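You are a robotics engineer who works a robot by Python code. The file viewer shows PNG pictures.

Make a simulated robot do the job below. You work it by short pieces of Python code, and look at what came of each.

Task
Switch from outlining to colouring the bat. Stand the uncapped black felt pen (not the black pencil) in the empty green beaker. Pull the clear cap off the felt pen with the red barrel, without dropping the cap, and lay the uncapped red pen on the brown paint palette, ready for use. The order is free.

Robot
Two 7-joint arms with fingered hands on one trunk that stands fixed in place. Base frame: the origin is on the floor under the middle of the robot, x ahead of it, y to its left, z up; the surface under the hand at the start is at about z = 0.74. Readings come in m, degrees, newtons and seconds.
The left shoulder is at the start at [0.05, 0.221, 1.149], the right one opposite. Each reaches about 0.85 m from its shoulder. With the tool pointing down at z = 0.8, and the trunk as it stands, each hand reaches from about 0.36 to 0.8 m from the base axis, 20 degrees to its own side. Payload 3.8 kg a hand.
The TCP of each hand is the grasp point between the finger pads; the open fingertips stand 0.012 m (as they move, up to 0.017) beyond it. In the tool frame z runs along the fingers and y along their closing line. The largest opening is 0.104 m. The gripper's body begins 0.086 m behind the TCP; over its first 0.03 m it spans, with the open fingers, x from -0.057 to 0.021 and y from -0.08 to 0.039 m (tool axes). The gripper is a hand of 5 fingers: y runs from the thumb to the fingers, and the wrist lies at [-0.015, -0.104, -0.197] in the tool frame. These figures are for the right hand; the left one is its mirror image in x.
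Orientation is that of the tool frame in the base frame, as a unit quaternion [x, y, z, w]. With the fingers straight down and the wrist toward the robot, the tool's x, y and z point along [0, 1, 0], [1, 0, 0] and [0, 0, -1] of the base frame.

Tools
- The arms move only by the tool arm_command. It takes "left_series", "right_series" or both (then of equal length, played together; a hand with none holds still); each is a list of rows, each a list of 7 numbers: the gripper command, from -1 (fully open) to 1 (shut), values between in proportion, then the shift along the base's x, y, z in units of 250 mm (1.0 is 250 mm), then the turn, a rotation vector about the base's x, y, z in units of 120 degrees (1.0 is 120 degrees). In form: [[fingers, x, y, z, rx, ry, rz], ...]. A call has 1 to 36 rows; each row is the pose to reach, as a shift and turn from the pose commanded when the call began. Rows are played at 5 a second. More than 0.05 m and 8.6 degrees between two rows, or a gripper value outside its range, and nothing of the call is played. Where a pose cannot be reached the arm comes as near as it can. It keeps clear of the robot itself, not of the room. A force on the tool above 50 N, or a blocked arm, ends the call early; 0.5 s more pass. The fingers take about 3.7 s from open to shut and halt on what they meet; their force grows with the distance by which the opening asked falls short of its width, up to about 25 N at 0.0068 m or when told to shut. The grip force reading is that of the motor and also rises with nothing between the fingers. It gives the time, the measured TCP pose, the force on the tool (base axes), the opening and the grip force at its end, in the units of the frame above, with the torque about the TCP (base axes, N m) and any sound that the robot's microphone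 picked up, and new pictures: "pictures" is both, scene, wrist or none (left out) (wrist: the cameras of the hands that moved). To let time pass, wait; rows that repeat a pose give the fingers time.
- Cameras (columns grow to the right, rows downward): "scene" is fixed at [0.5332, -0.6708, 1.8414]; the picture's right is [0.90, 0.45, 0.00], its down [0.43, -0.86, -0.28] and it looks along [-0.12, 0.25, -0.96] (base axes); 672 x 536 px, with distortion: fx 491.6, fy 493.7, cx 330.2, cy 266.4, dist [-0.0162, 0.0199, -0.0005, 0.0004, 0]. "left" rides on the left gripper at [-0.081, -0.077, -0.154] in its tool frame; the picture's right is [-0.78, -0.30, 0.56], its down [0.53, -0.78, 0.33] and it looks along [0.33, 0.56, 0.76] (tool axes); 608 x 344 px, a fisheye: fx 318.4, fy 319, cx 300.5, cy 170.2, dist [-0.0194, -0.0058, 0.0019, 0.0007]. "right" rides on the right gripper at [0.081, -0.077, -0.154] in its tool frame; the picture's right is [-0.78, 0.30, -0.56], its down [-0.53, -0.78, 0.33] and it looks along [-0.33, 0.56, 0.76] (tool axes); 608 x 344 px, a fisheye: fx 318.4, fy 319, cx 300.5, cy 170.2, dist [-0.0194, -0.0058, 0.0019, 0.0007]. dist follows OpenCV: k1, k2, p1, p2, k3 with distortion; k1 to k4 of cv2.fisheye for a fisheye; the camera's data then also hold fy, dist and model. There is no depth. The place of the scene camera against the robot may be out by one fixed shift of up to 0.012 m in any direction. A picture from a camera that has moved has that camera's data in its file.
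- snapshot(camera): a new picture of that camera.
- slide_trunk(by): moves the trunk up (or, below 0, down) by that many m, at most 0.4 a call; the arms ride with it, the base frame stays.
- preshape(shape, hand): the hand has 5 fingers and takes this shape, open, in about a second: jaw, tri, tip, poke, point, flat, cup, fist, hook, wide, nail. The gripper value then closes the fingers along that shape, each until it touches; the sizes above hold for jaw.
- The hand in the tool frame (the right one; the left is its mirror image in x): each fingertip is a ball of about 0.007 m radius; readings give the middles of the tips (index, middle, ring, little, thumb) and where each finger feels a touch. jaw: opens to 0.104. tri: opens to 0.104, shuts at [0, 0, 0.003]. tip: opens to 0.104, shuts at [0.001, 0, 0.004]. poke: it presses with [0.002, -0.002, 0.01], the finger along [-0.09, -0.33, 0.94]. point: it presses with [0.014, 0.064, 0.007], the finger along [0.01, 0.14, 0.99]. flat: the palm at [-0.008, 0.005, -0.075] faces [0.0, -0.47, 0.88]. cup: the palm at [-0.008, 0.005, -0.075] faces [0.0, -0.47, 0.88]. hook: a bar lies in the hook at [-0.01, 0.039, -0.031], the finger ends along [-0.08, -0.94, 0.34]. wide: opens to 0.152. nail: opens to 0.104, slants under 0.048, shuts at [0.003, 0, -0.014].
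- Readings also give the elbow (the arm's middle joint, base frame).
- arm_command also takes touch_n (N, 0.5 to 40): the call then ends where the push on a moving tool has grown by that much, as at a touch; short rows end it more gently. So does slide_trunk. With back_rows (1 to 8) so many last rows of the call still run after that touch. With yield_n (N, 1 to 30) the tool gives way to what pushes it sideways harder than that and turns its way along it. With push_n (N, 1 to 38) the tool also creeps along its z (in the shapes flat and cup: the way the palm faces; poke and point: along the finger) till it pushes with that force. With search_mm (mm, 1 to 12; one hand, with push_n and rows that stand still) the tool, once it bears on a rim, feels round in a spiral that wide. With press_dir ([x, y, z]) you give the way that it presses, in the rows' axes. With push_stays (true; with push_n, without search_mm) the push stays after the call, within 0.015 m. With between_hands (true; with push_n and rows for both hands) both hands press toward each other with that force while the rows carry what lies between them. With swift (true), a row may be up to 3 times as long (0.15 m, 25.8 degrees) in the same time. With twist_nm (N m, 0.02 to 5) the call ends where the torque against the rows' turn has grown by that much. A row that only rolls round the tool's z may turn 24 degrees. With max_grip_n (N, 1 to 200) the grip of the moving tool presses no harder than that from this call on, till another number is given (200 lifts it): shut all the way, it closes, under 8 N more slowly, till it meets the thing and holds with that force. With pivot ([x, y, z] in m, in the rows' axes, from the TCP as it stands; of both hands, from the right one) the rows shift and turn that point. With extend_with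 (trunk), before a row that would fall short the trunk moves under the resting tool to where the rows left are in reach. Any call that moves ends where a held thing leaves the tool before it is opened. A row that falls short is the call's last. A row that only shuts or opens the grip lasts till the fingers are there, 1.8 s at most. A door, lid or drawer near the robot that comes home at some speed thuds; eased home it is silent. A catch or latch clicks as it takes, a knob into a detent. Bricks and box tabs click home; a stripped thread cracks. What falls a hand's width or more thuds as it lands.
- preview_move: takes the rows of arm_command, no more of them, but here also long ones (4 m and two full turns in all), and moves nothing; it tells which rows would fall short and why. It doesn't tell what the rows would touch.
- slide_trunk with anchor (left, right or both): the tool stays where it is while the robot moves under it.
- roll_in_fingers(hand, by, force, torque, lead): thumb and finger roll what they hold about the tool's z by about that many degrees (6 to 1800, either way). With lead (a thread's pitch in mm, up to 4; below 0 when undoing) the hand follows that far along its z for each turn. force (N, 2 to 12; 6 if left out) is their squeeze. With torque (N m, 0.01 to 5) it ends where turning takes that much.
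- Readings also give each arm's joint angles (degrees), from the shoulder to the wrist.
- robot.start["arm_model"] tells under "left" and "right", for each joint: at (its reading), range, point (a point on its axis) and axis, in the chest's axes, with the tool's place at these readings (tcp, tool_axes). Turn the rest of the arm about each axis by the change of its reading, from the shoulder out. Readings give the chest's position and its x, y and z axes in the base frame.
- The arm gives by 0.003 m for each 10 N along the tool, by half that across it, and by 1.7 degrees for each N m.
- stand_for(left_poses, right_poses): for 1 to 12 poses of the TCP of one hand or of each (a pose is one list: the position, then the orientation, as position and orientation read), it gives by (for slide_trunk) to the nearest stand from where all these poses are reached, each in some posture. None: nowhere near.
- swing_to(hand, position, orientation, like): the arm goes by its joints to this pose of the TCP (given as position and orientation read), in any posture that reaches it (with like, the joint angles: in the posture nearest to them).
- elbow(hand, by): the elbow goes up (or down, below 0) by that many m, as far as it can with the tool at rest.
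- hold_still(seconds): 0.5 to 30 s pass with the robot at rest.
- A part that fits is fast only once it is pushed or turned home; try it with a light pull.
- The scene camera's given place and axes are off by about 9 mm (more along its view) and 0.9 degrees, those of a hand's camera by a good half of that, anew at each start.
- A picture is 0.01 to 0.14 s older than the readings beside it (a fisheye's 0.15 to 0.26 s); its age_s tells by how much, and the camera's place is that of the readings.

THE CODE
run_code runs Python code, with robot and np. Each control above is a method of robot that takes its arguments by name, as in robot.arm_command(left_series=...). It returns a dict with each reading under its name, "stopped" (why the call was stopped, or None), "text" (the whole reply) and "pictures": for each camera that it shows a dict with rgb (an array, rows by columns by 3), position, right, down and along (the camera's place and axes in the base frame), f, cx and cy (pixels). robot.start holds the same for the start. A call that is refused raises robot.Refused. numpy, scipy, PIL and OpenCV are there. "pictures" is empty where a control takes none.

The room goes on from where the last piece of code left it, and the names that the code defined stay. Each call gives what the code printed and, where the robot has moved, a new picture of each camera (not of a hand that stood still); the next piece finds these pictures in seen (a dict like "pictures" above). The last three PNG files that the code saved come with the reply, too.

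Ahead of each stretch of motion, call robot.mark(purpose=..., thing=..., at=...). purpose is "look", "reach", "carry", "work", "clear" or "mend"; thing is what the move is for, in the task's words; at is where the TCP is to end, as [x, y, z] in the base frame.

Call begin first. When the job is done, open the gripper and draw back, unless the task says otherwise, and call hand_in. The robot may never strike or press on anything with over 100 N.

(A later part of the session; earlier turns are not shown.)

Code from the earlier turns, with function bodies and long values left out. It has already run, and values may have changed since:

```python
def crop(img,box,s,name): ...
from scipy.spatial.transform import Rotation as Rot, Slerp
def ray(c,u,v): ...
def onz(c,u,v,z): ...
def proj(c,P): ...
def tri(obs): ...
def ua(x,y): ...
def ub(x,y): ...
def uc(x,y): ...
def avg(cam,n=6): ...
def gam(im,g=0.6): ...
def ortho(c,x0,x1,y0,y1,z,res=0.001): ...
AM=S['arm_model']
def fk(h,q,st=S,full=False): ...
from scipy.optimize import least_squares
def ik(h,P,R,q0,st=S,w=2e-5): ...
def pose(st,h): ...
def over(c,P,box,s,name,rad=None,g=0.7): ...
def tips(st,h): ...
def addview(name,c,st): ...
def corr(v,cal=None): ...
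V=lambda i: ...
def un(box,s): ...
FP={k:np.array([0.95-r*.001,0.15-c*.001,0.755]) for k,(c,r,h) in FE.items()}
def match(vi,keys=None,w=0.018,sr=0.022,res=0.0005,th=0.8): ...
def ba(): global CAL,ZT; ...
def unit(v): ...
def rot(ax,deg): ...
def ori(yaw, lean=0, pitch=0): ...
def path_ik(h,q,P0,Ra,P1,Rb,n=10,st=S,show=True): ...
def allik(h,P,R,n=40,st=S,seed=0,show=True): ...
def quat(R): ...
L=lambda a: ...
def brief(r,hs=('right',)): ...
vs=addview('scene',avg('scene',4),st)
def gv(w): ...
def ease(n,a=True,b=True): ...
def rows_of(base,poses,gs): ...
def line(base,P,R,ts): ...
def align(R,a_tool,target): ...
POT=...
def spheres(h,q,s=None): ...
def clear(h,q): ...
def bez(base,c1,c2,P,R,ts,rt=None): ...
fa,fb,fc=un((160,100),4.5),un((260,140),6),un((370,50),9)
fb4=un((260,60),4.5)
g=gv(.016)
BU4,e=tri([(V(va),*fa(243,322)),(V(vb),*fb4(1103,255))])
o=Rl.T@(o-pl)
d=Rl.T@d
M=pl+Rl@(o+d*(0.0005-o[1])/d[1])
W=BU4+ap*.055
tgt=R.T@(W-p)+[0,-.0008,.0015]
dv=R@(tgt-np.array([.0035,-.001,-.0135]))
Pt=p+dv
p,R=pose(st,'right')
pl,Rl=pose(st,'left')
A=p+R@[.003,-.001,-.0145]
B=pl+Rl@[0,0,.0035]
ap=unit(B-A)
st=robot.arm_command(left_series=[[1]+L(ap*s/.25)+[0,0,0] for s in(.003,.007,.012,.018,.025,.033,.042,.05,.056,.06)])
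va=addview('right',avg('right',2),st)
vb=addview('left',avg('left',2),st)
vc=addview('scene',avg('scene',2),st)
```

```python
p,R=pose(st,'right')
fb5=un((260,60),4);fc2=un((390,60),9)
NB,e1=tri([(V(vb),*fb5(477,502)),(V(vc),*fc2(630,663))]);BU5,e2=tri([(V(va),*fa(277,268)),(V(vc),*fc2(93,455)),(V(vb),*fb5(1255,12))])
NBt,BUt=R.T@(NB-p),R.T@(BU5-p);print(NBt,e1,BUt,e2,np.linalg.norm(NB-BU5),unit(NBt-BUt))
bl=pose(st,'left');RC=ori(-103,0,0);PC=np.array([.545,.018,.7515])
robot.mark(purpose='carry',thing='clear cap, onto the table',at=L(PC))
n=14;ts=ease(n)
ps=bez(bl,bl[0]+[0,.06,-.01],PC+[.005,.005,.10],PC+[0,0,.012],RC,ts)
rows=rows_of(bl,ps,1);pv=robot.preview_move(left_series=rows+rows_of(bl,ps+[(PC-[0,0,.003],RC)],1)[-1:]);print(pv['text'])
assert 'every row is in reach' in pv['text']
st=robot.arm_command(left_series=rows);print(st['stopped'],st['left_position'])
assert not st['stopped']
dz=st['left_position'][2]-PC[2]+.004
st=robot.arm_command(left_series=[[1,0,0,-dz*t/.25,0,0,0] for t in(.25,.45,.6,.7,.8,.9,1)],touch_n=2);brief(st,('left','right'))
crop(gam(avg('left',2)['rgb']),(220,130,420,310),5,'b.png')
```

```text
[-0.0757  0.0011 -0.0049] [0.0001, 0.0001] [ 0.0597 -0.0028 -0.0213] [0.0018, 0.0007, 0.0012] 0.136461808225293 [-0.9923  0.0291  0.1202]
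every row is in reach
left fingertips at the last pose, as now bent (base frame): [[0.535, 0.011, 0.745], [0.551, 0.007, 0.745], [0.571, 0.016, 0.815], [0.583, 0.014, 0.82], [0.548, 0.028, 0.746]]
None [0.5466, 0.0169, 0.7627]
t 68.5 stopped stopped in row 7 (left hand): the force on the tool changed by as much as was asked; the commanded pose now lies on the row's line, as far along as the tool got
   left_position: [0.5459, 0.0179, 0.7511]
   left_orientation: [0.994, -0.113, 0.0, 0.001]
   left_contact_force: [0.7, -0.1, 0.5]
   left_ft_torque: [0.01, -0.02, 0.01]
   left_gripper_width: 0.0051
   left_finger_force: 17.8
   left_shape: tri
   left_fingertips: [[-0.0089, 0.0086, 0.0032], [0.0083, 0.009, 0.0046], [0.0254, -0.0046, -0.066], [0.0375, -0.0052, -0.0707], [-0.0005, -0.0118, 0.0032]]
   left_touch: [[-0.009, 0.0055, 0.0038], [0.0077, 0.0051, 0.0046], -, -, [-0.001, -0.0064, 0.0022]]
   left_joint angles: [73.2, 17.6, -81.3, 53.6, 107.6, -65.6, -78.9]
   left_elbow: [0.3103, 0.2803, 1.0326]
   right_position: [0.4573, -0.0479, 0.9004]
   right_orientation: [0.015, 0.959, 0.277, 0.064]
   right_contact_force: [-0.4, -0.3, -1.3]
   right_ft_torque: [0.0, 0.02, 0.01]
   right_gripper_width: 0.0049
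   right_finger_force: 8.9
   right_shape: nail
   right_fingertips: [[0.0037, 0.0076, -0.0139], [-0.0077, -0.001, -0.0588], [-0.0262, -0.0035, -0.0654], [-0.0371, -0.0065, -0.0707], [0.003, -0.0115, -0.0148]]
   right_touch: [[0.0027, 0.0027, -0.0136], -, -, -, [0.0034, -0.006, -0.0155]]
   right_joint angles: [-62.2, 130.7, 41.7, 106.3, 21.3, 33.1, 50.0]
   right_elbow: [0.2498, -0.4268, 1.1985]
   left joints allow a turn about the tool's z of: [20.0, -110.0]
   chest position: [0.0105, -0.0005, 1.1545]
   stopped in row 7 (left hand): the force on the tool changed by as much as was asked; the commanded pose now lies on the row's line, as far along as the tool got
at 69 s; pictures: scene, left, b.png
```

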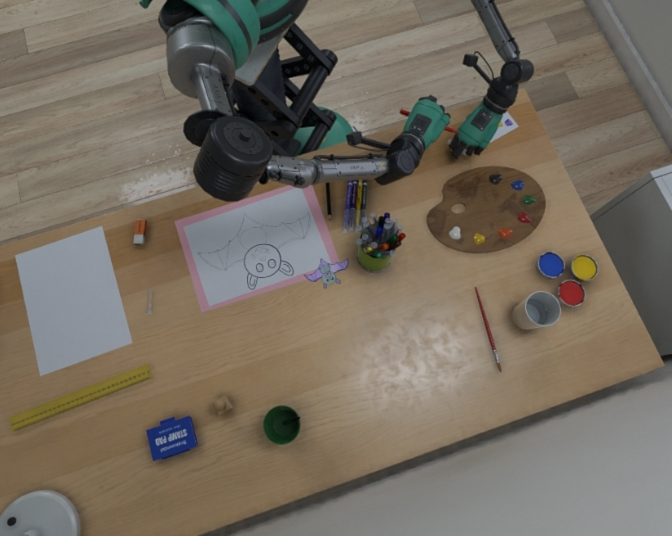

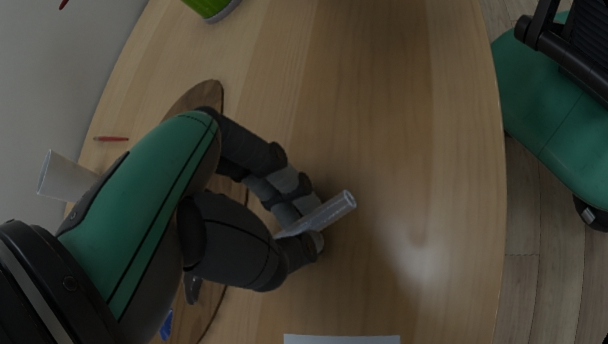

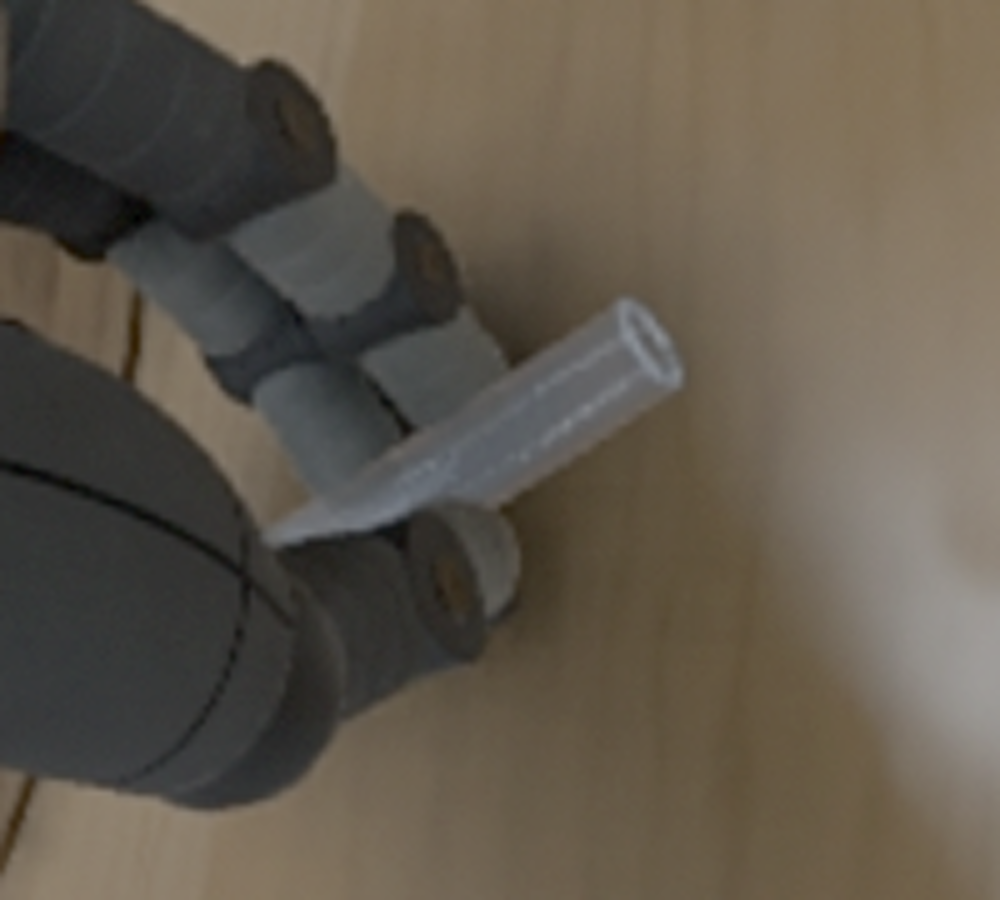

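```python
PLend=np.array([.49,.19,.93])
robot.mark(purpose='clear',thing='clear cap on the table',at=L(PLend))
st=robot.arm_command(left_series=[[gv(w),0,0,0,0,0,0] for w in(.013,.013,.017,.021,.021)]);brief(st,('left',))
crop(gam(avg('left',2)['rgb']),(220,130,420,310),5,'a.png')
bl=pose(st,'left');n=13;ts=ease(n)**1.3
ps=bez(bl,bl[0]+[0,0,.09],PLend+[.03,-.09,-.04],PLend,ori(-88,0,25),ts,ts**1.5)
st=robot.arm_command(left_series=rows_of(bl,ps,np.r_[gv(.021),np.linspace(gv(.021),gv(.08),n-1)]));brief(st,('left','right'))
crop(gam(avg('scene',2)['rgb']),(390,80,550,260),6,'b.png')
```

```text
t 70.8 stopped None
   left_position: [0.5462, 0.0187, 0.7526]
   left_orientation: [0.994, -0.113, -0.001, 0.001]
   left_contact_force: [-0.3, 0.6, 1.1]
   left_mean force: [-0.28, -0.07, 0.97]
   left_ft_torque: [0.02, 0.04, -0.02]
   left_gripper_width: 0.0233
   left_finger_force: 3.3
   left_shape: tri
   left_fingertips: [[-0.0092, 0.0169, 0.0042], [0.0083, 0.0166, 0.004], [0.0251, -0.0074, -0.0564], [0.0361, -0.009, -0.0627], [-0.0002, -0.0206, 0.0025]]
   left_touch: [-, -, -, -, [-0.0037, -0.0239, 0.0122]]
   left_joint angles: [73.2, 17.7, -81.2, 53.5, 107.7, -65.7, -79.1]
   left_elbow: [0.3103, 0.2803, 1.0326]
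   left joints allow a turn about the tool's z of: [20.0, -110.0]
   chest position: [0.0106, -0.0004, 1.1545]
t 71.5 stopped stopped in row 2 (left hand): the held thing left the tool; the commanded pose is now the measured one
   left_position: [0.5459, 0.0176, 0.7604]
   left_orientation: [0.994, -0.113, 0.0, 0.001]
   left_contact_force: [0.5, 0.6, -0.2]
   left_ft_torque: [-0.04, -0.01, 0.0]
   left_gripper_width: 0.0221
   left_finger_force: 0.0
   left_shape: tri
   left_fingertips: [[-0.0093, 0.0182, 0.0045], [0.009, 0.0183, 0.004], [0.0256, -0.0065, -0.055], [0.0371, -0.0083, -0.0621], [-0.0011, -0.0169, 0.0025]]
   left_joint angles: [73.7, 18.5, -81.0, 55.5, 107.4, -65.8, -77.7]
   left_elbow: [0.3149, 0.284, 1.0371]
   right_position: [0.4574, -0.0478, 0.9006]
   right_orientation: [0.015, 0.959, 0.277, 0.064]
   right_contact_force: [-1.4, 0.1, -0.2]
   right_ft_torque: [-0.02, -0.04, 0.0]
   right_gripper_width: 0.0049
   right_finger_force: 8.4
   right_shape: nail
   right_fingertips: [[0.0037, 0.0076, -0.0139], [-0.0077, -0.001, -0.0588], [-0.0262, -0.0035, -0.0654], [-0.0371, -0.0065, -0.0707], [0.003, -0.0115, -0.0148]]
   right_touch: [[0.0028, 0.0029, -0.0142], -, -, -, [0.0032, -0.0057, -0.015]]
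   right_joint angles: [-62.2, 130.7, 41.7, 106.3, 21.3, 33.1, 50.0]
   right_elbow: [0.2491, -0.4318, 1.1996]
   left joints allow a turn about the tool's z of: [30.0, -110.0]
   chest position: [0.0106, -0.0004, 1.1546]
   stopped in row 2 (left hand): the held thing left the tool; the commanded pose is now the measured one
at 72 s; pictures: scene, left, a.png, b.png
```

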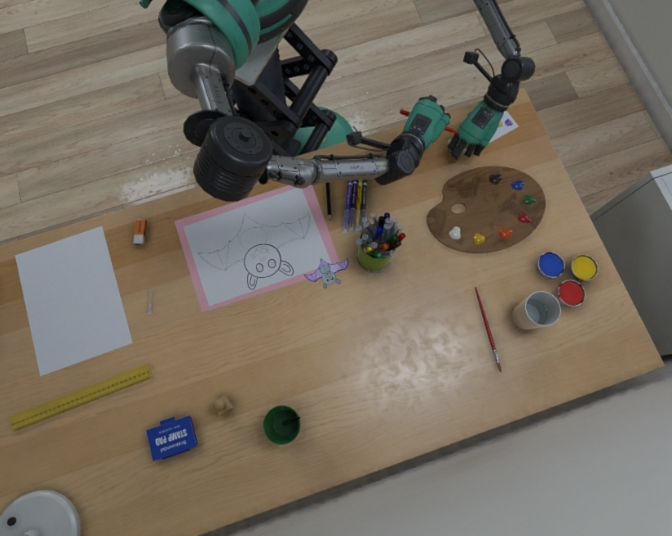

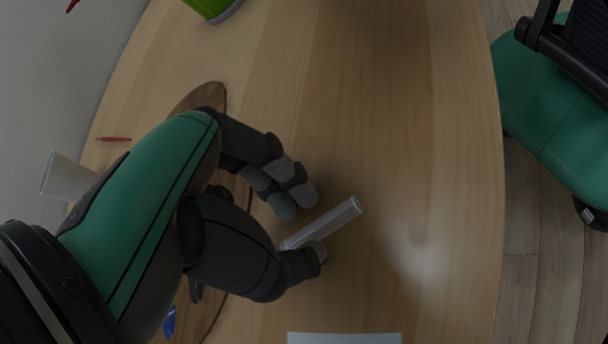

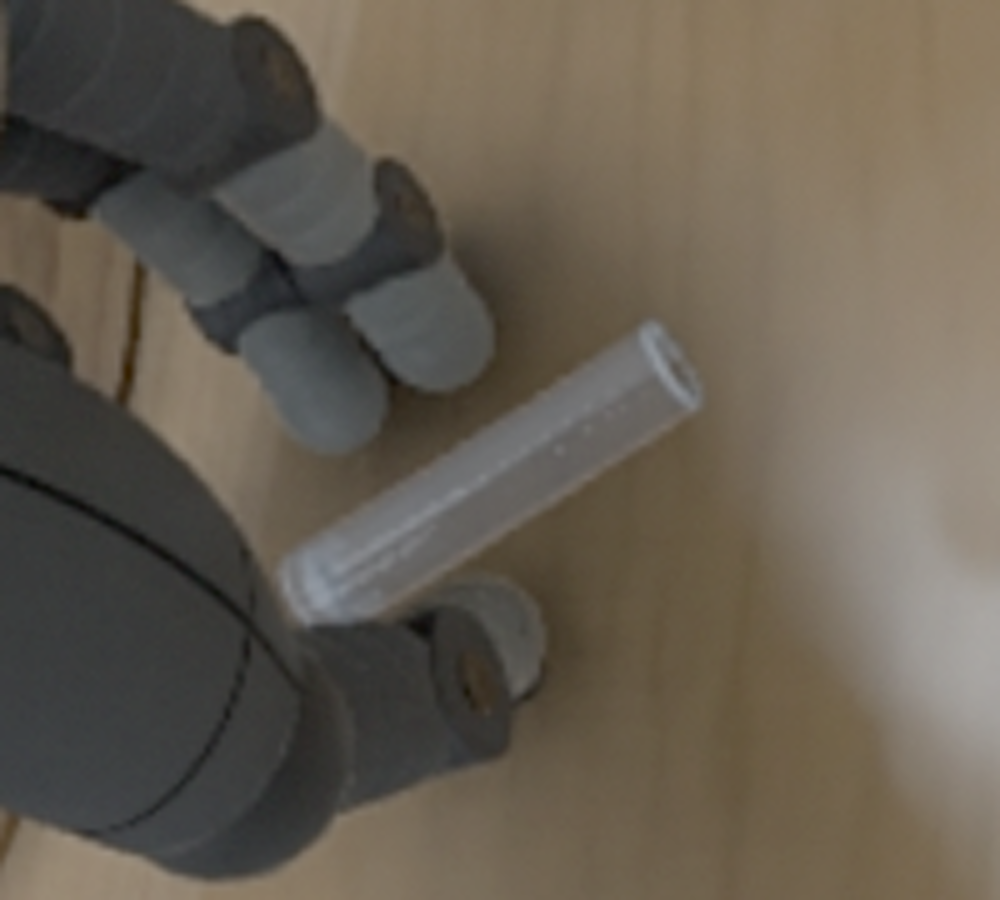

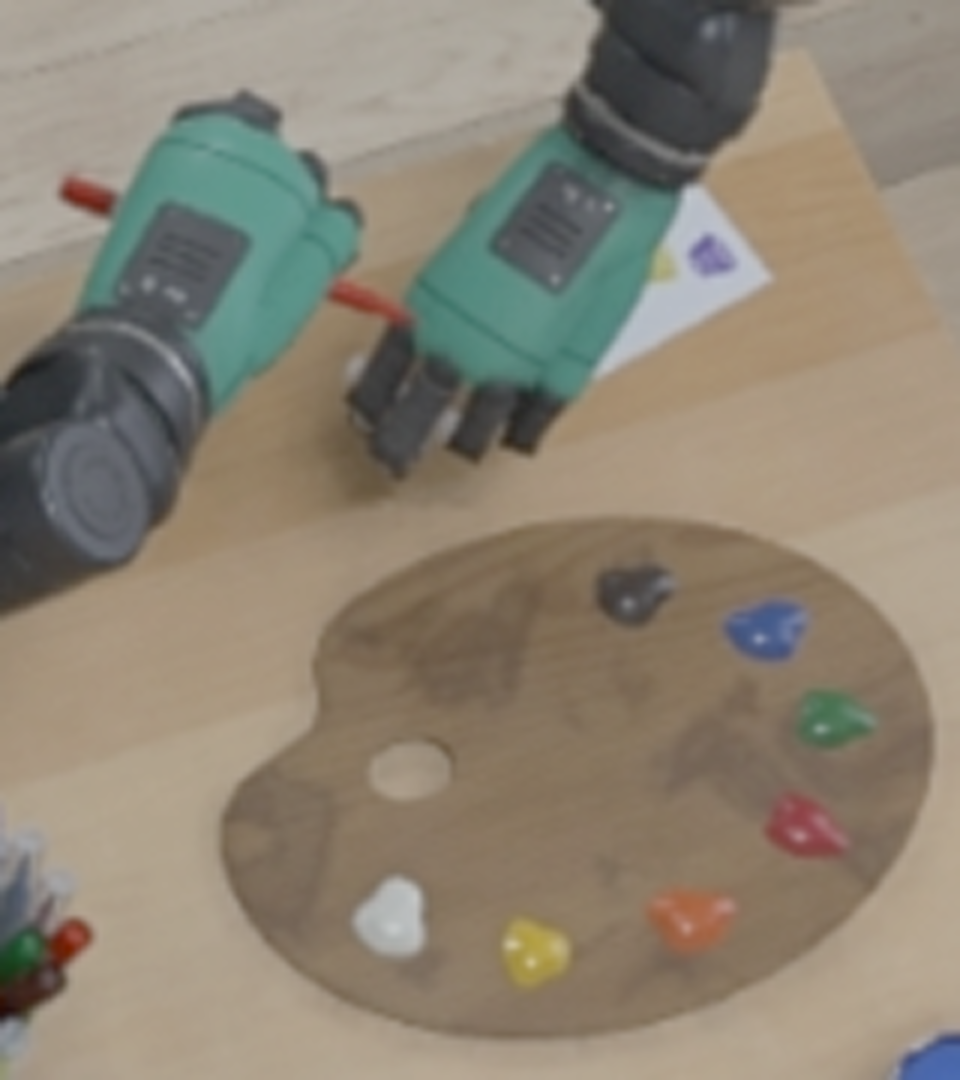

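```python
print({k:FP[k] for k in('yel','ora','hole','blk')})
up=unit([1,-1,0]);axr=unit(NBt-BUt);MID=(NBt+BUt)/2
RP=align(ori(45,7,1.5),axr,up)
CP=np.array([.646,-.103,.752]);PP_=CP-RP@MID;print(PP_,'nib',CP+up*.068,'butt',CP-up*.068)
b=pose(st,'right');bl=pose(st,'left')
n=12;ts=ease(n)
psL=bez(bl,bl[0]+[0,0.005,.07],PLend+[.03,-.09,-.04],PLend,ori(-88,0,25),ts,ts**1.5)
m=16;ts=ease(m)
psR=[b]*5+bez(b,b[0]+[.09,-.03,0],PP_+[-.01,0,.11],PP_+[0,0,.014],RP,ts,np.minimum(ts*1.1,1))
gl=np.r_[np.linspace(gv(.024),-1,16),-np.ones(5)]
psL+= [psL[-1]]*(len(psR)-n)
q=np.array(st['right_joint angles']);q_=np.array(st['left_joint angles']);worst=[]
for (P,R),(P2,R2) in zip(psR,psL):
    q,e=ik('right',P,R,q,st);q_,e2=ik('left',P2,R2,q_,st)
    dd=min(np.linalg.norm(c-c2)-r-r2 for c,r,_ in spheres('right',q)+[(P+R@NBt,.005,'')] for c2,r2,_ in spheres('left',q_)+[(P2,.03,'')])
    worst.append((clear('right',q)[0],dd,e,e2))
worst=np.array(worst);print(worst.min(0),worst.max(0),q)
rR,rL=rows_of(b,psR,1),rows_of(bl,psL,gl)
pv=robot.preview_move(right_series=rows_of(b,psR+[(PP_-[0,0,.004],RP)],1),left_series=rL+rL[-1:]);print(pv['text'])
```

```text
{'yel': array([ 0.6781, -0.1805,  0.7475]), 'ora': array([ 0.722, -0.129,  0.755]), 'hole': array([ 0.6063, -0.1281,  0.743 ]), 'blk': array([ 0.6571, -0.0172,  0.7456])}
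[ 0.6425 -0.0975  0.7381] nib [ 0.6941 -0.1511  0.752 ] butt [ 0.5979 -0.0549  0.752 ]
[0.051  0.0426 0.     0.    ] [0.085  0.2709 0.0808 0.    ] [-66.     147.      37.3318  86.9041 -68.4103   6.4747 172.    ]
right hand would fall short: row 15, 16, 17, 18, 19, 20, 21, 22 (row 15: joint 1, 2 at its end (1 is at the shoulder); short by 0.009 m and 2.0 degrees; another posture of the arm reaches the last pose; with extend_with the robot looks for a place from which the rows are in reach)
left fingertips at the last pose, as now bent (base frame): [[0.481, 0.171, 0.934], [0.499, 0.172, 0.934], [0.513, 0.22, 0.977], [0.525, 0.224, 0.983], [0.489, 0.205, 0.92]]
right fingertips at the last pose, as now bent (base frame): [[0.643, -0.088, 0.748], [0.64, -0.1, 0.794], [0.649, -0.114, 0.803], [0.655, -0.123, 0.808], [0.629, -0.102, 0.749]]
at 72 s; pictures: scene
```

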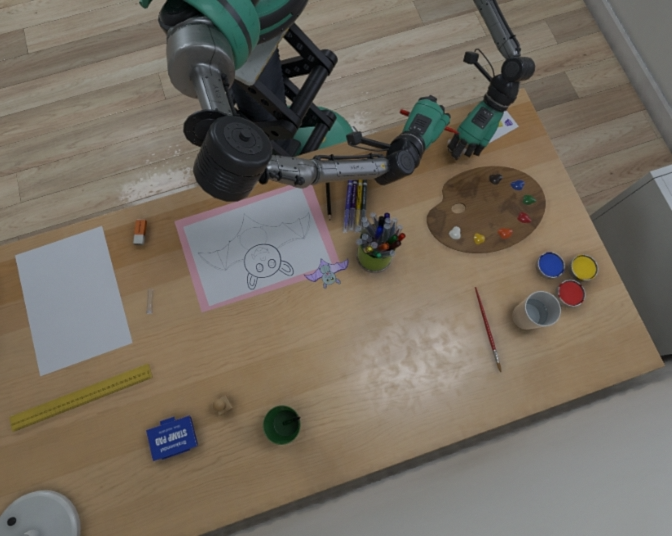

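```python
q0=np.array(st['right_joint angles'])
def best(P,R,q):
    rg=np.array(AM['right']['range'])
    def f(x):
        p,r=fk('right',x,st)
        mg=np.minimum(x-rg[:,0],rg[:,1]-x)
        return np.r_[p-P,0.3*Rot.from_matrix(r@R.T).as_rotvec(),2e-5*np.maximum(0,25-mg),1e-6*(x-q)]
    s=least_squares(f,np.clip(q,rg[:,0]+.1,rg[:,1]-.1),bounds=(rg[:,0],rg[:,1]));return s.x,np.linalg.norm(s.fun[:6])
for yw in(35,45,55):
    u_=np.array([np.sin(np.radians(yw)),-np.cos(np.radians(yw)),0]);R_=align(ori(yw,7,1.5),axr,u_)
    for dz in(.06,.10,.14,.18):
        P=CP-R_@MID+[0,0,dz]
        q=path_ik('right',q0,*b,P,R_,st=st,show=False,n=6);q,e=best(P,R_,q);print(yw,dz,q.round(0),round(e,4))
for dz in(.11,.15):
    print(robot.preview_move(right_series=rows_of(b,line(b,PP_+[0,0,dz],RP,ease(14)),1))['text'])
```

```text
35 0.06 [-66. 147.  44.  90.  63. -19.  48.] 0.0529
35 0.1 [-66. 147.  46.  80. -63.  18. 172.] 0.0614
35 0.14 [-66. 147.  51.  78. -65.  25. 172.] 0.0554
35 0.18 [-63. 147.  53.  78. -64.  29. 172.] 0.0534
45 0.06 [-66. 147.  42.  85. -69.  12. 172.] 0.0549
45 0.1 [-66. 147.  47.  83. -70.  18. 172.] 0.0365
45 0.14 [-66. 147.  53.  81. -71.  25. 172.] 0.0233
45 0.18 [-66. 147.  59.  79. -72.  33. 172.] 0.0169
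55 0.06 [-66. 147.  43.  86. -63.  12. 159.] 0.0517
55 0.1 [-66. 147.  48.  84. -63.  19. 159.] 0.032
55 0.14 [-66. 147.  53.  81. -64.  25. 159.] 0.016
55 0.18 [-66. 147.  59.  79. -65.  33. 159.] 0.004
right hand would fall short: row 11, 12, 13, 14 (row 11: joint 1, 2 at its end (1 is at the shoulder); short by 0.004 m and 1.0 degrees; another posture of the arm reaches the last pose; with extend_with the robot looks for a place from which the rows are in reach)
right fingertips at the last pose, as now bent (base frame): [[0.643, -0.088, 0.862], [0.64, -0.1, 0.908], [0.649, -0.114, 0.917], [0.655, -0.123, 0.922], [0.629, -0.102, 0.863]]
right hand would fall short: row 12, 13, 14 (row 12: joint 2, 7 at its end (1 is at the shoulder); short by 0.004 m and 2.0 degrees; another posture of the arm reaches the last pose; with extend_with the robot looks for a place from which the rows are in reach)
right fingertips at the last pose, as now bent (base frame): [[0.643, -0.088, 0.902], [0.64, -0.1, 0.948], [0.649, -0.114, 0.957], [0.655, -0.123, 0.962], [0.629, -0.102, 0.903]]
at 72 s; pictures: scene
```

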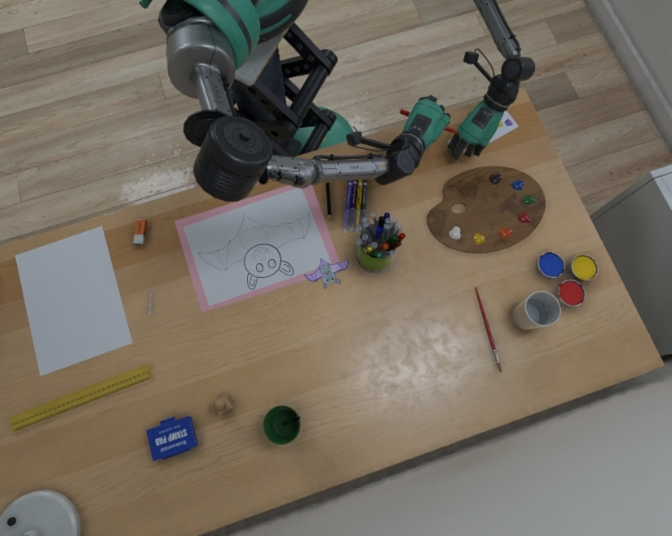

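```python
Pab=PP_+[0,0,.15]
sols=allik('right',Pab,RP,n=40,st=st,show=False)
def segd(P,A,B):
    t=np.clip((P-A)@(B-A)/((B-A)@(B-A)),0,1);return np.linalg.norm(P-A-t*(B-A))
def evalp(qa,qb,show=False):
    A=fk('right',qa,st)[0];B=fk('right',qb,st)[0];dev=0;zmin=9;cm=9;tilt=0
    for t in np.linspace(0,1,21):
        q=qa+(qb-qa)*t;P,R,ps=fk('right',q,st,True)
        dev=max(dev,segd(P,A,B));zmin=min(zmin,P[2]);tilt=max(tilt,np.degrees(np.arccos(-R[2,2].clip(-1,1))))
        c=min([clear('right',q)[0]]+[np.linalg.norm(POT-(P+R@x),axis=1).min()-.012 for x in(NBt,BUt,MID)]);cm=min(cm,c)
        if show: print(round(t,2),P,'el',ps[3],'j6',ps[5],round(c,3))
    return np.round([dev,zmin,cm,tilt],3)
for q in sols: print(q.round(0),'elbow',fk('right',q,st,True)[2][3].round(2),evalp(q0,q))
```

```text
[ 50. -23.  17.  80.  -4. -87. -53.] elbow [ 0.25 -0.12  0.97] [ 0.625  0.764 -0.011 67.83 ]
[ 58.  22. -37.  80.  46. -72. -14.] elbow [ 0.28 -0.31  0.99] [ 0.468  0.806 -0.003 45.537]
[ 71.  32. -61.  80.  61. -60.  -5.] elbow [ 0.29 -0.36  1.05] [ 0.433  0.818  0.011 41.231]
[ 101.   35. -106.   80.   86.  -38.    3.] elbow [ 0.31 -0.37  1.16] [ 0.388  0.819 -0.014 37.127]
[ 125.   19. -147.   80.  135.  -16.  -15.] elbow [ 0.31 -0.3   1.26] [ 0.351  0.796 -0.055 40.031]
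[  56.   19.  -33.   80. -137.   74.  163.] elbow [ 0.27 -0.3   0.98] [ 0.333  0.797 -0.031 32.998]
[  66.   29.  -52.   80. -124.   64.  172.] elbow [ 0.29 -0.34  1.02] [ 0.322  0.807 -0.04  32.998]
[ 125.   19. -147.   80.  -45.   16.  165.] elbow [ 0.31 -0.3   1.26] [ 0.307  0.8   -0.055 44.608]
at 72 s; pictures: none, as the robot has not moved
```

```python
Rf=ori(0,0,50)
for z in(1.15,1.05,.95,.85):
    lo,hi=.8,1.1;by=None
    for i in range(6):
        x=(lo+hi)/2;r=robot.stand_for(right_poses=[[x,-.22,z]+quat(Rf)])
        if r.get('by') is None: hi=x
        else: lo=x;by=r['by']
    print(z,round(lo,3),by)
print(r['text'])
for yw in(45,55,65,75,85):
    u_=np.array([np.sin(np.radians(yw)),-np.cos(np.radians(yw)),0]);R_=align(ori(yw,7,1.5),axr,u_)
    out=[]
    for dz in(0,.1,.15,.2):
        P=CP+[-.008,-.005,0]-R_@MID+[0,0,dz]
        q=path_ik('right',q0,*b,P,R_,st=st,show=False,n=4);q,e=best(P,R_,q);out.append(round(e,3))
    print(yw,out,q.round(0))
```

```text
1.15 0.875 -0.1
1.05 0.913 -0.2
0.95 0.941 -0.2
0.85 0.945 -0.2
by: -0.2
45 [np.float64(0.079), np.float64(0.03), np.float64(0.018), np.float64(0.015)] [-60. 147.  54.  82. -67.  32. 172.]
55 [np.float64(0.08), np.float64(0.024), np.float64(0.005), np.float64(0.0)] [-61. 147.  56.  80. -61.  33. 158.]
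65 [np.float64(0.083), np.float64(0.029), np.float64(0.01), np.float64(0.0)] [-64. 147.  58.  76. -49.  38. 138.]
75 [np.float64(0.089), np.float64(0.036), np.float64(0.017), np.float64(0.005)] [-66. 147.  60.  72. -42.  44. 122.]
85 [np.float64(0.096), np.float64(0.046), np.float64(0.028), np.float64(0.016)] [-66. 147.  60.  70. -35.  49. 108.]
at 72 s; pictures: scene
```

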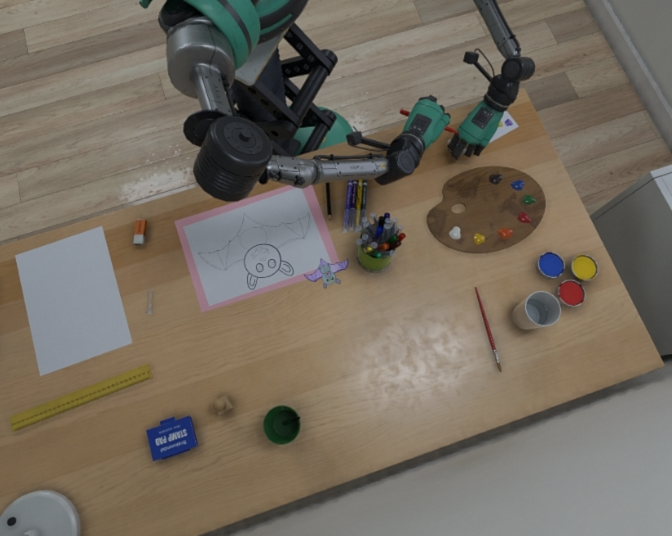

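```python
crop(gam(V(vs)['rgb'],.5),(130,0,390,200),5,'a.png')
vb=addview('left',avg('left',1),st)
crop(gam(V(vb)['rgb'],.5),(440,0,608,260),4,'b.png')
```

```text
at 72 s; pictures: a.png, b.png
```

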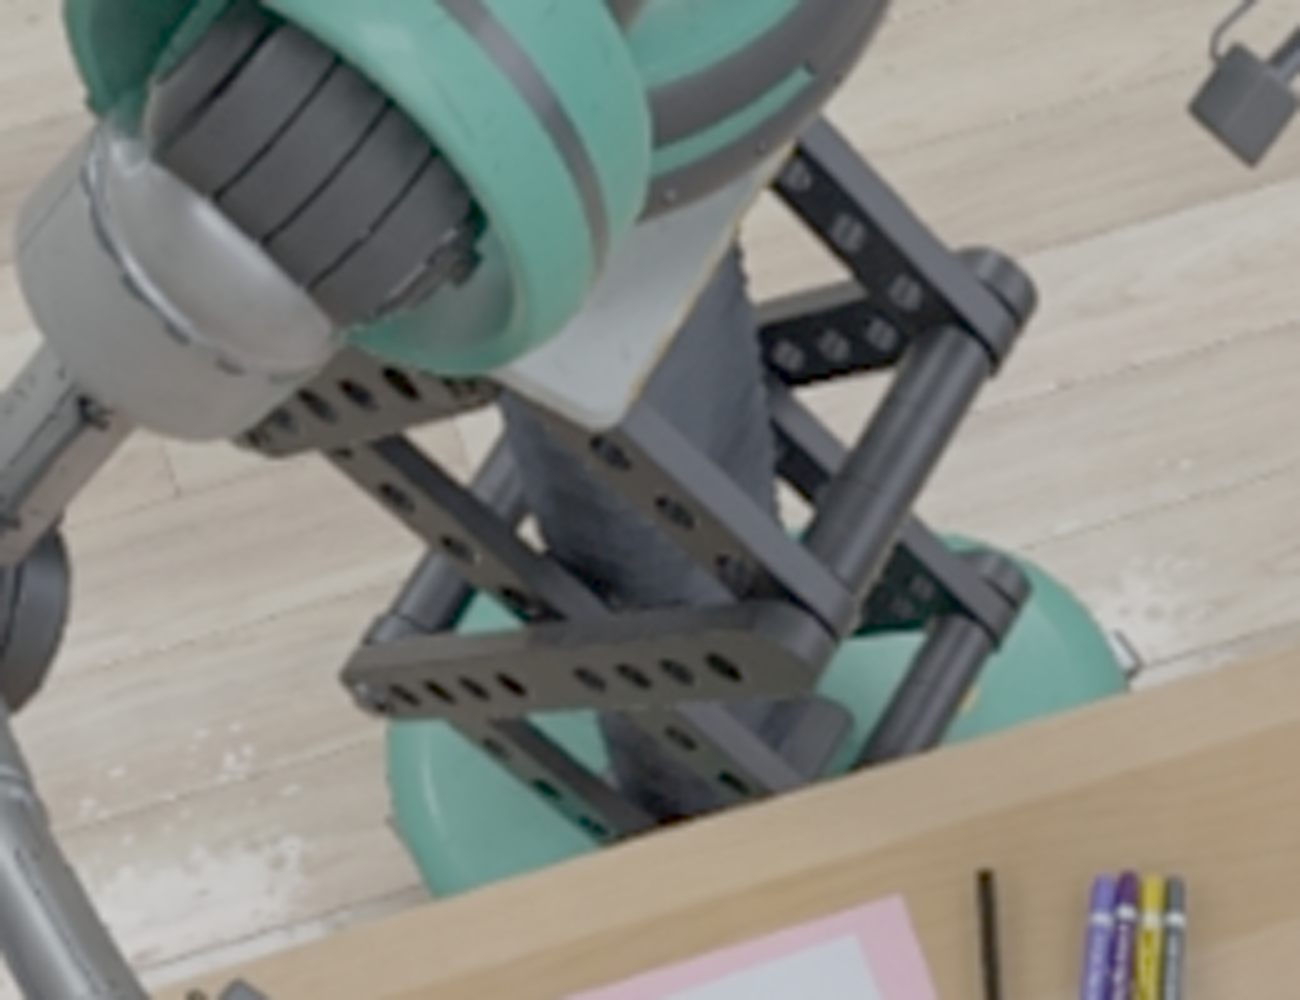

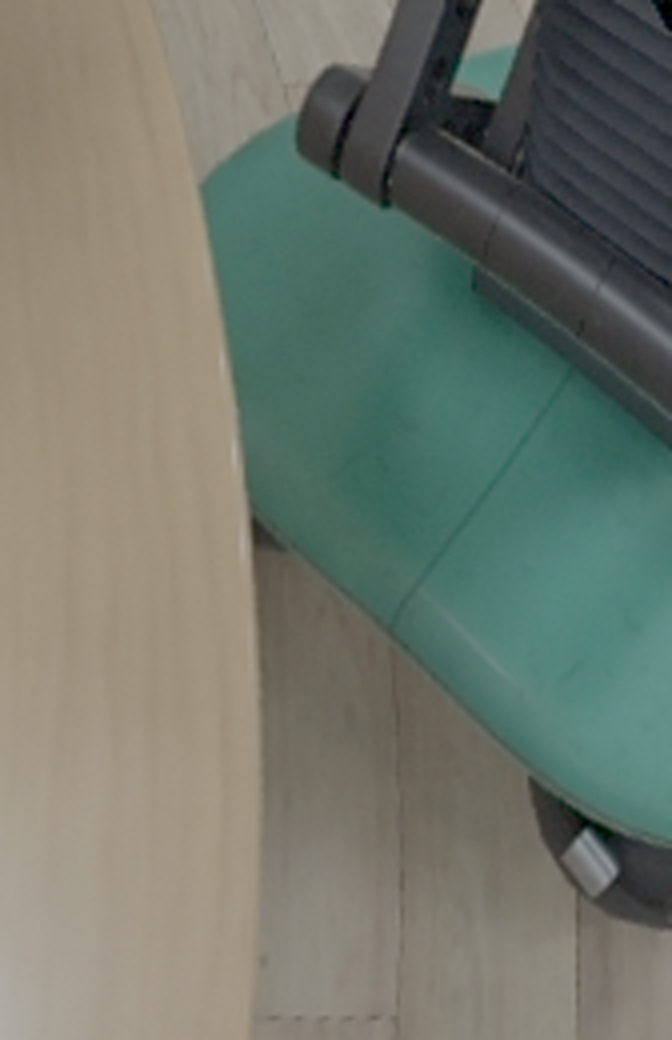

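```python
f=un((130,0),5)
zs=np.linspace(.4,1,121)
z=zs[np.argmin([abs(onz(V(vs),*f(790,680),z)[1]+onz(V(vs),*f(1005,285),z)[1]) for z in zs])]
K=onz(V(vs),*f(790,680),z);K2=onz(V(vs),*f(368,695),z);E=onz(V(vs),*f(850,768),.74)
print('front pivot',K,'rear',K2,'edge x-y',E[0]-E[1],'gap',(E[0]-E[1]-K[0]+K[1])/1.414)
yw=52;up=np.array([np.sin(np.radians(yw)),-np.cos(np.radians(yw)),0]);RP=align(ori(yw,7,1.5),axr,up)
CP=np.array([.640,-.105,.752]);PP_=CP-RP@MID;print(PP_,'nib',CP+up*.068,'butt',CP-up*.068)
PLend=np.array([.47,.21,1.04])
n=15;ts=ease(n)
psL=bez(bl,bl[0]+[0,0.02,.08],PLend+[.04,-.08,-.14],PLend,ori(-75,0,25),ts,ts**1.3)
Pmid=PP_+[-.025,-.008,.18]
m=12;ts=ease(m)
psR=[b]*5+line(b,Pmid,RP,ts)
gl=np.r_[np.linspace(gv(.024),-1,16),-1]
psL+= [psL[-1]]*(len(psR)-n)
q=np.array(st['right_joint angles']);q_=np.array(st['left_joint angles']);worst=[]
for (P,R),(P2,R2) in zip(psR,psL):
    q,e=ik('right',P,R,q,st);q_,e2=ik('left',P2,R2,q_,st)
    dd=min(np.linalg.norm(c-c2)-r-r2 for c,r,_ in spheres('right',q)+[(P+R@NBt,.005,'')] for c2,r2,_ in spheres('left',q_)+[(P2,.03,'')])
    worst.append((clear('right',q)[0],dd,e,e2))
worst=np.array(worst);print(worst.min(0),worst.max(0),q)
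rR,rL=rows_of(b,psR,1),rows_of(bl,psL,gl)
pv=robot.preview_move(right_series=rR,left_series=rL);print(pv['text'])
```

```text
front pivot [ 0.1421 -0.1318  0.725 ] rear [-0.0465 -0.2355  0.725 ] edge x-y 0.36598712562839686 gap 0.0651499629836747
[ 0.6359 -0.1     0.7381] nib [ 0.6936 -0.1469  0.752 ] butt [ 0.5864 -0.0631  0.752 ]
[0.061  0.0475 0.     0.    ] [0.162  0.2695 0.     0.    ] [-55.7703 146.9504  46.1268  88.2743 -63.3977  25.1391 167.214 ]
every row is in reach
left fingertips at the last pose, as now bent (base frame): [[0.465, 0.19, 1.044], [0.483, 0.194, 1.044], [0.486, 0.245, 1.087], [0.496, 0.251, 1.093], [0.465, 0.224, 1.03]]
right fingertips at the last pose, as now bent (base frame): [[0.61, -0.098, 0.932], [0.608, -0.111, 0.978], [0.619, -0.123, 0.987], [0.627, -0.132, 0.992], [0.598, -0.114, 0.933]]
at 72 s; pictures: scene
```

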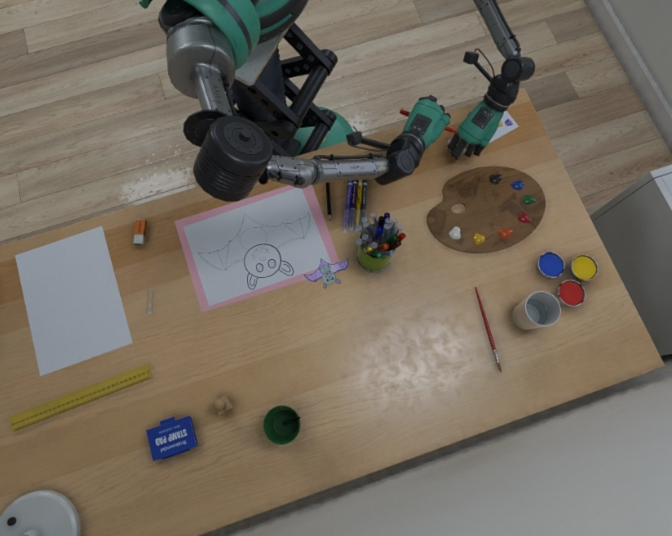

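```python
robot.mark(purpose='carry',thing='uncapped red pen onto the brown paint palette',at=L(PP_))
st=robot.arm_command(right_series=rR,left_series=rL);brief(st,('right',))
assert not st['stopped']
st=robot.slide_trunk(by=-0.13);brief(st,('left','right'));print(st['chest axes'])
b=pose(st,'right')
print(robot.preview_move(right_series=rows_of(b,line(b,PP_+[0,0,.014],RP,ease(5))+[(PP_-[0,0,.004],RP)],1))['text'])
crop(gam(avg('right',2)['rgb']),(160,100,400,320),4.5,'a.png')
```

```text
t 75.4 stopped None
   right_position: [0.6101, -0.1094, 0.9185]
   right_orientation: [0.34, 0.938, -0.009, 0.061]
   right_contact_force: [0.2, 0.1, -0.5]
   right_ft_torque: [0.01, -0.01, 0.0]
   right_gripper_width: 0.0056
   right_finger_force: 8.9
   right_shape: nail
   right_fingertips: [[0.0037, 0.0076, -0.0139], [-0.0077, -0.001, -0.0588], [-0.0262, -0.0035, -0.0654], [-0.0371, -0.0065, -0.0707], [0.0048, -0.0117, -0.0154]]
   right_touch: [[0.0046, 0.0035, -0.0151], -, -, -, [0.0041, -0.007, -0.016]]
   right_joint angles: [-55.4, 146.7, 45.9, 88.7, -63.9, 25.0, 167.8]
   right_elbow: [0.2876, -0.3616, 1.2449]
   left joints allow a turn about the tool's z of: [140.0, -200.0]
   right joints allow a turn about the tool's z of: [0.0, -20.0]
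   chest position: [0.0108, -0.0003, 1.1543]
t 77.5 stopped None
   left_position: [0.4674, 0.2107, 0.9113]
   left_orientation: [0.968, 0.128, 0.03, 0.215]
   left_contact_force: [0.4, 0.5, -0.1]
   left_ft_torque: [-0.01, -0.03, 0.0]
   left_gripper_width: 0.0986
   left_finger_force: 0.1
   left_shape: tri
   left_fingertips: [[-0.0096, 0.0577, 0.0032], [0.0081, 0.0593, 0.004], [0.0256, -0.0065, -0.055], [0.0371, -0.0083, -0.0621], [-0.0006, -0.0589, 0.0019]]
   left_joint angles: [37.3, 85.3, -8.1, 117.2, 138.7, -59.6, -55.9]
   left_elbow: [0.1409, 0.5116, 0.9815]
   right_position: [0.61, -0.1101, 0.7922]
   right_orientation: [0.335, 0.94, -0.007, 0.057]
   right_contact_force: [0.2, 0.7, -0.2]
   right_ft_torque: [-0.02, -0.02, 0.0]
   right_gripper_width: 0.0056
   right_finger_force: 8.8
   right_shape: nail
   right_fingertips: [[0.0037, 0.0076, -0.0139], [-0.0077, -0.001, -0.0588], [-0.0262, -0.0035, -0.0654], [-0.0371, -0.0065, -0.0707], [0.0048, -0.0117, -0.0154]]
   right_touch: [[0.0049, 0.003, -0.0153], -, -, -, [0.0038, -0.0076, -0.0152]]
   right_joint angles: [-30.1, 146.6, 34.6, 102.7, -60.4, 19.2, 172.0]
   right_elbow: [0.3114, -0.3697, 1.1483]
   chest position: [0.0652, 0.0003, 1.0131]
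[[0.9455, 0.0, -0.3258], [0.0, 1.0, 0.0], [0.3258, 0.0, 0.9455]]
right hand would fall short: row 4, 5, 6 (row 4: joint 2, 7 at its end (1 is at the shoulder); short by 0.012 m and 1.0 degrees; another posture of the arm reaches the last pose; with extend_with the robot looks for a place from which the rows are in reach)
right fingertips at the last pose, as now bent (base frame): [[0.637, -0.089, 0.745], [0.635, -0.102, 0.79], [0.645, -0.114, 0.799], [0.653, -0.123, 0.805], [0.624, -0.104, 0.745]]
at 78 s; pictures: scene, right, left, a.png
```

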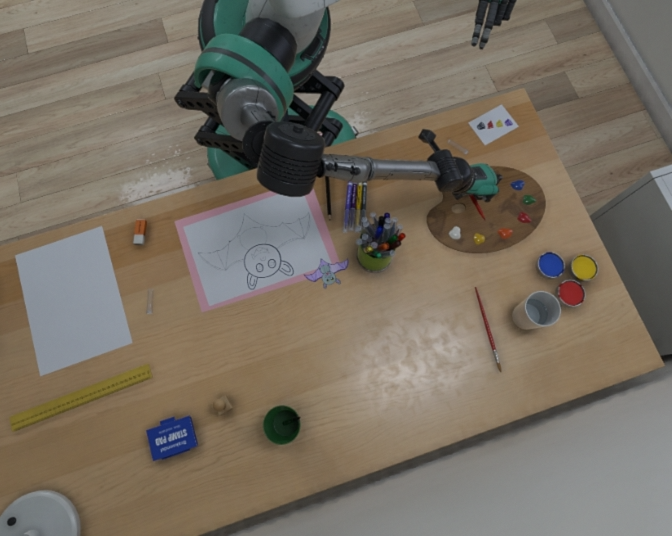

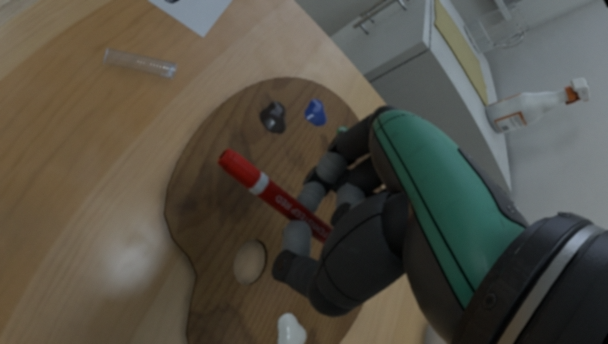

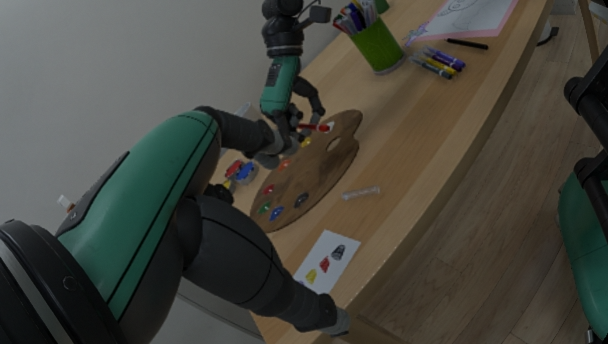

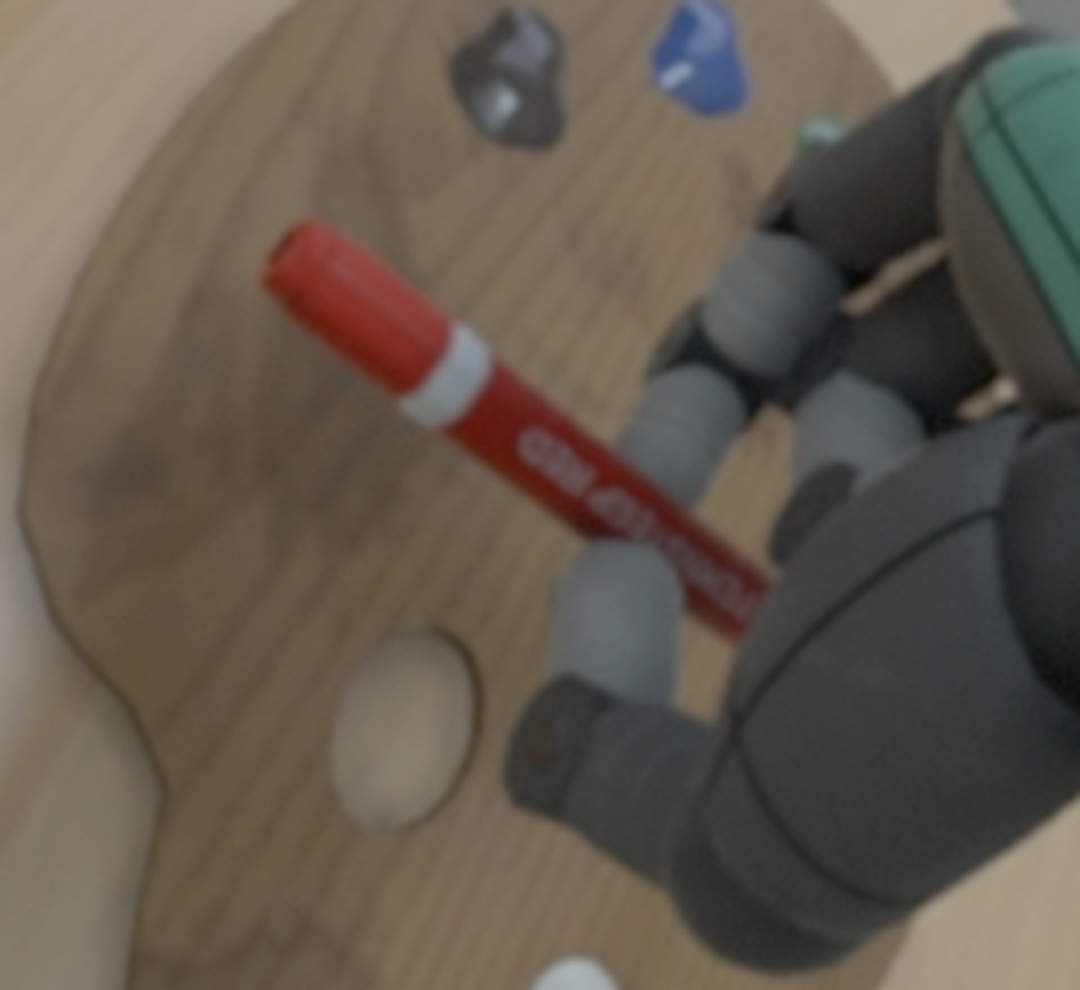

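```python
va=addview('right',avg('right',2),st);vb=addview('left',avg('left',2),st);vc=addview('scene',avg('scene',2),st)
q0=np.array(st['right_joint angles'])
for yw in(58,64,70,76):
    u_=np.array([np.sin(np.radians(yw)),-np.cos(np.radians(yw)),0]);R_=align(ori(yw,7,1.5),axr,u_)
    P=np.array([.636,-.098,.752])-R_@MID
    q=path_ik('right',q0,*b,P,R_,st=st,show=False,n=5);q,e=best(P,R_,q)
    print(yw,q.round(0),round(e,4),clear('right',q),robot.preview_move(right_series=rows_of(b,line(b,P+[0,0,.014],R_,ease(6))+[(P-[0,0,.004],R_)],1))['text'].split('\n')[0])
p,R=b
over(V(vb),[p+R@NBt,p+R@BUt],(240,80,380,180),8,'b.png')
over(V(vc),[p+R@NBt,p+R@BUt],(420,140,560,260),8,'c.png')
```

```text
58 [-45. 147.  43.  94. -62.  20. 163.] 0.0 (0.057, 'fore') every row is in reach
64 [-51. 143.  51.  92. -60.  26. 151.] 0.0 (0.047, 'fore') every row is in reach
70 [-53. 142.  54.  89. -53.  30. 138.] 0.0 (0.044, 'fore') every row is in reach
76 [-54. 143.  54.  86. -44.  33. 125.] 0.0 (0.044, 'fore') every row is in reach
at 78 s; pictures: scene, b.png, c.png
```

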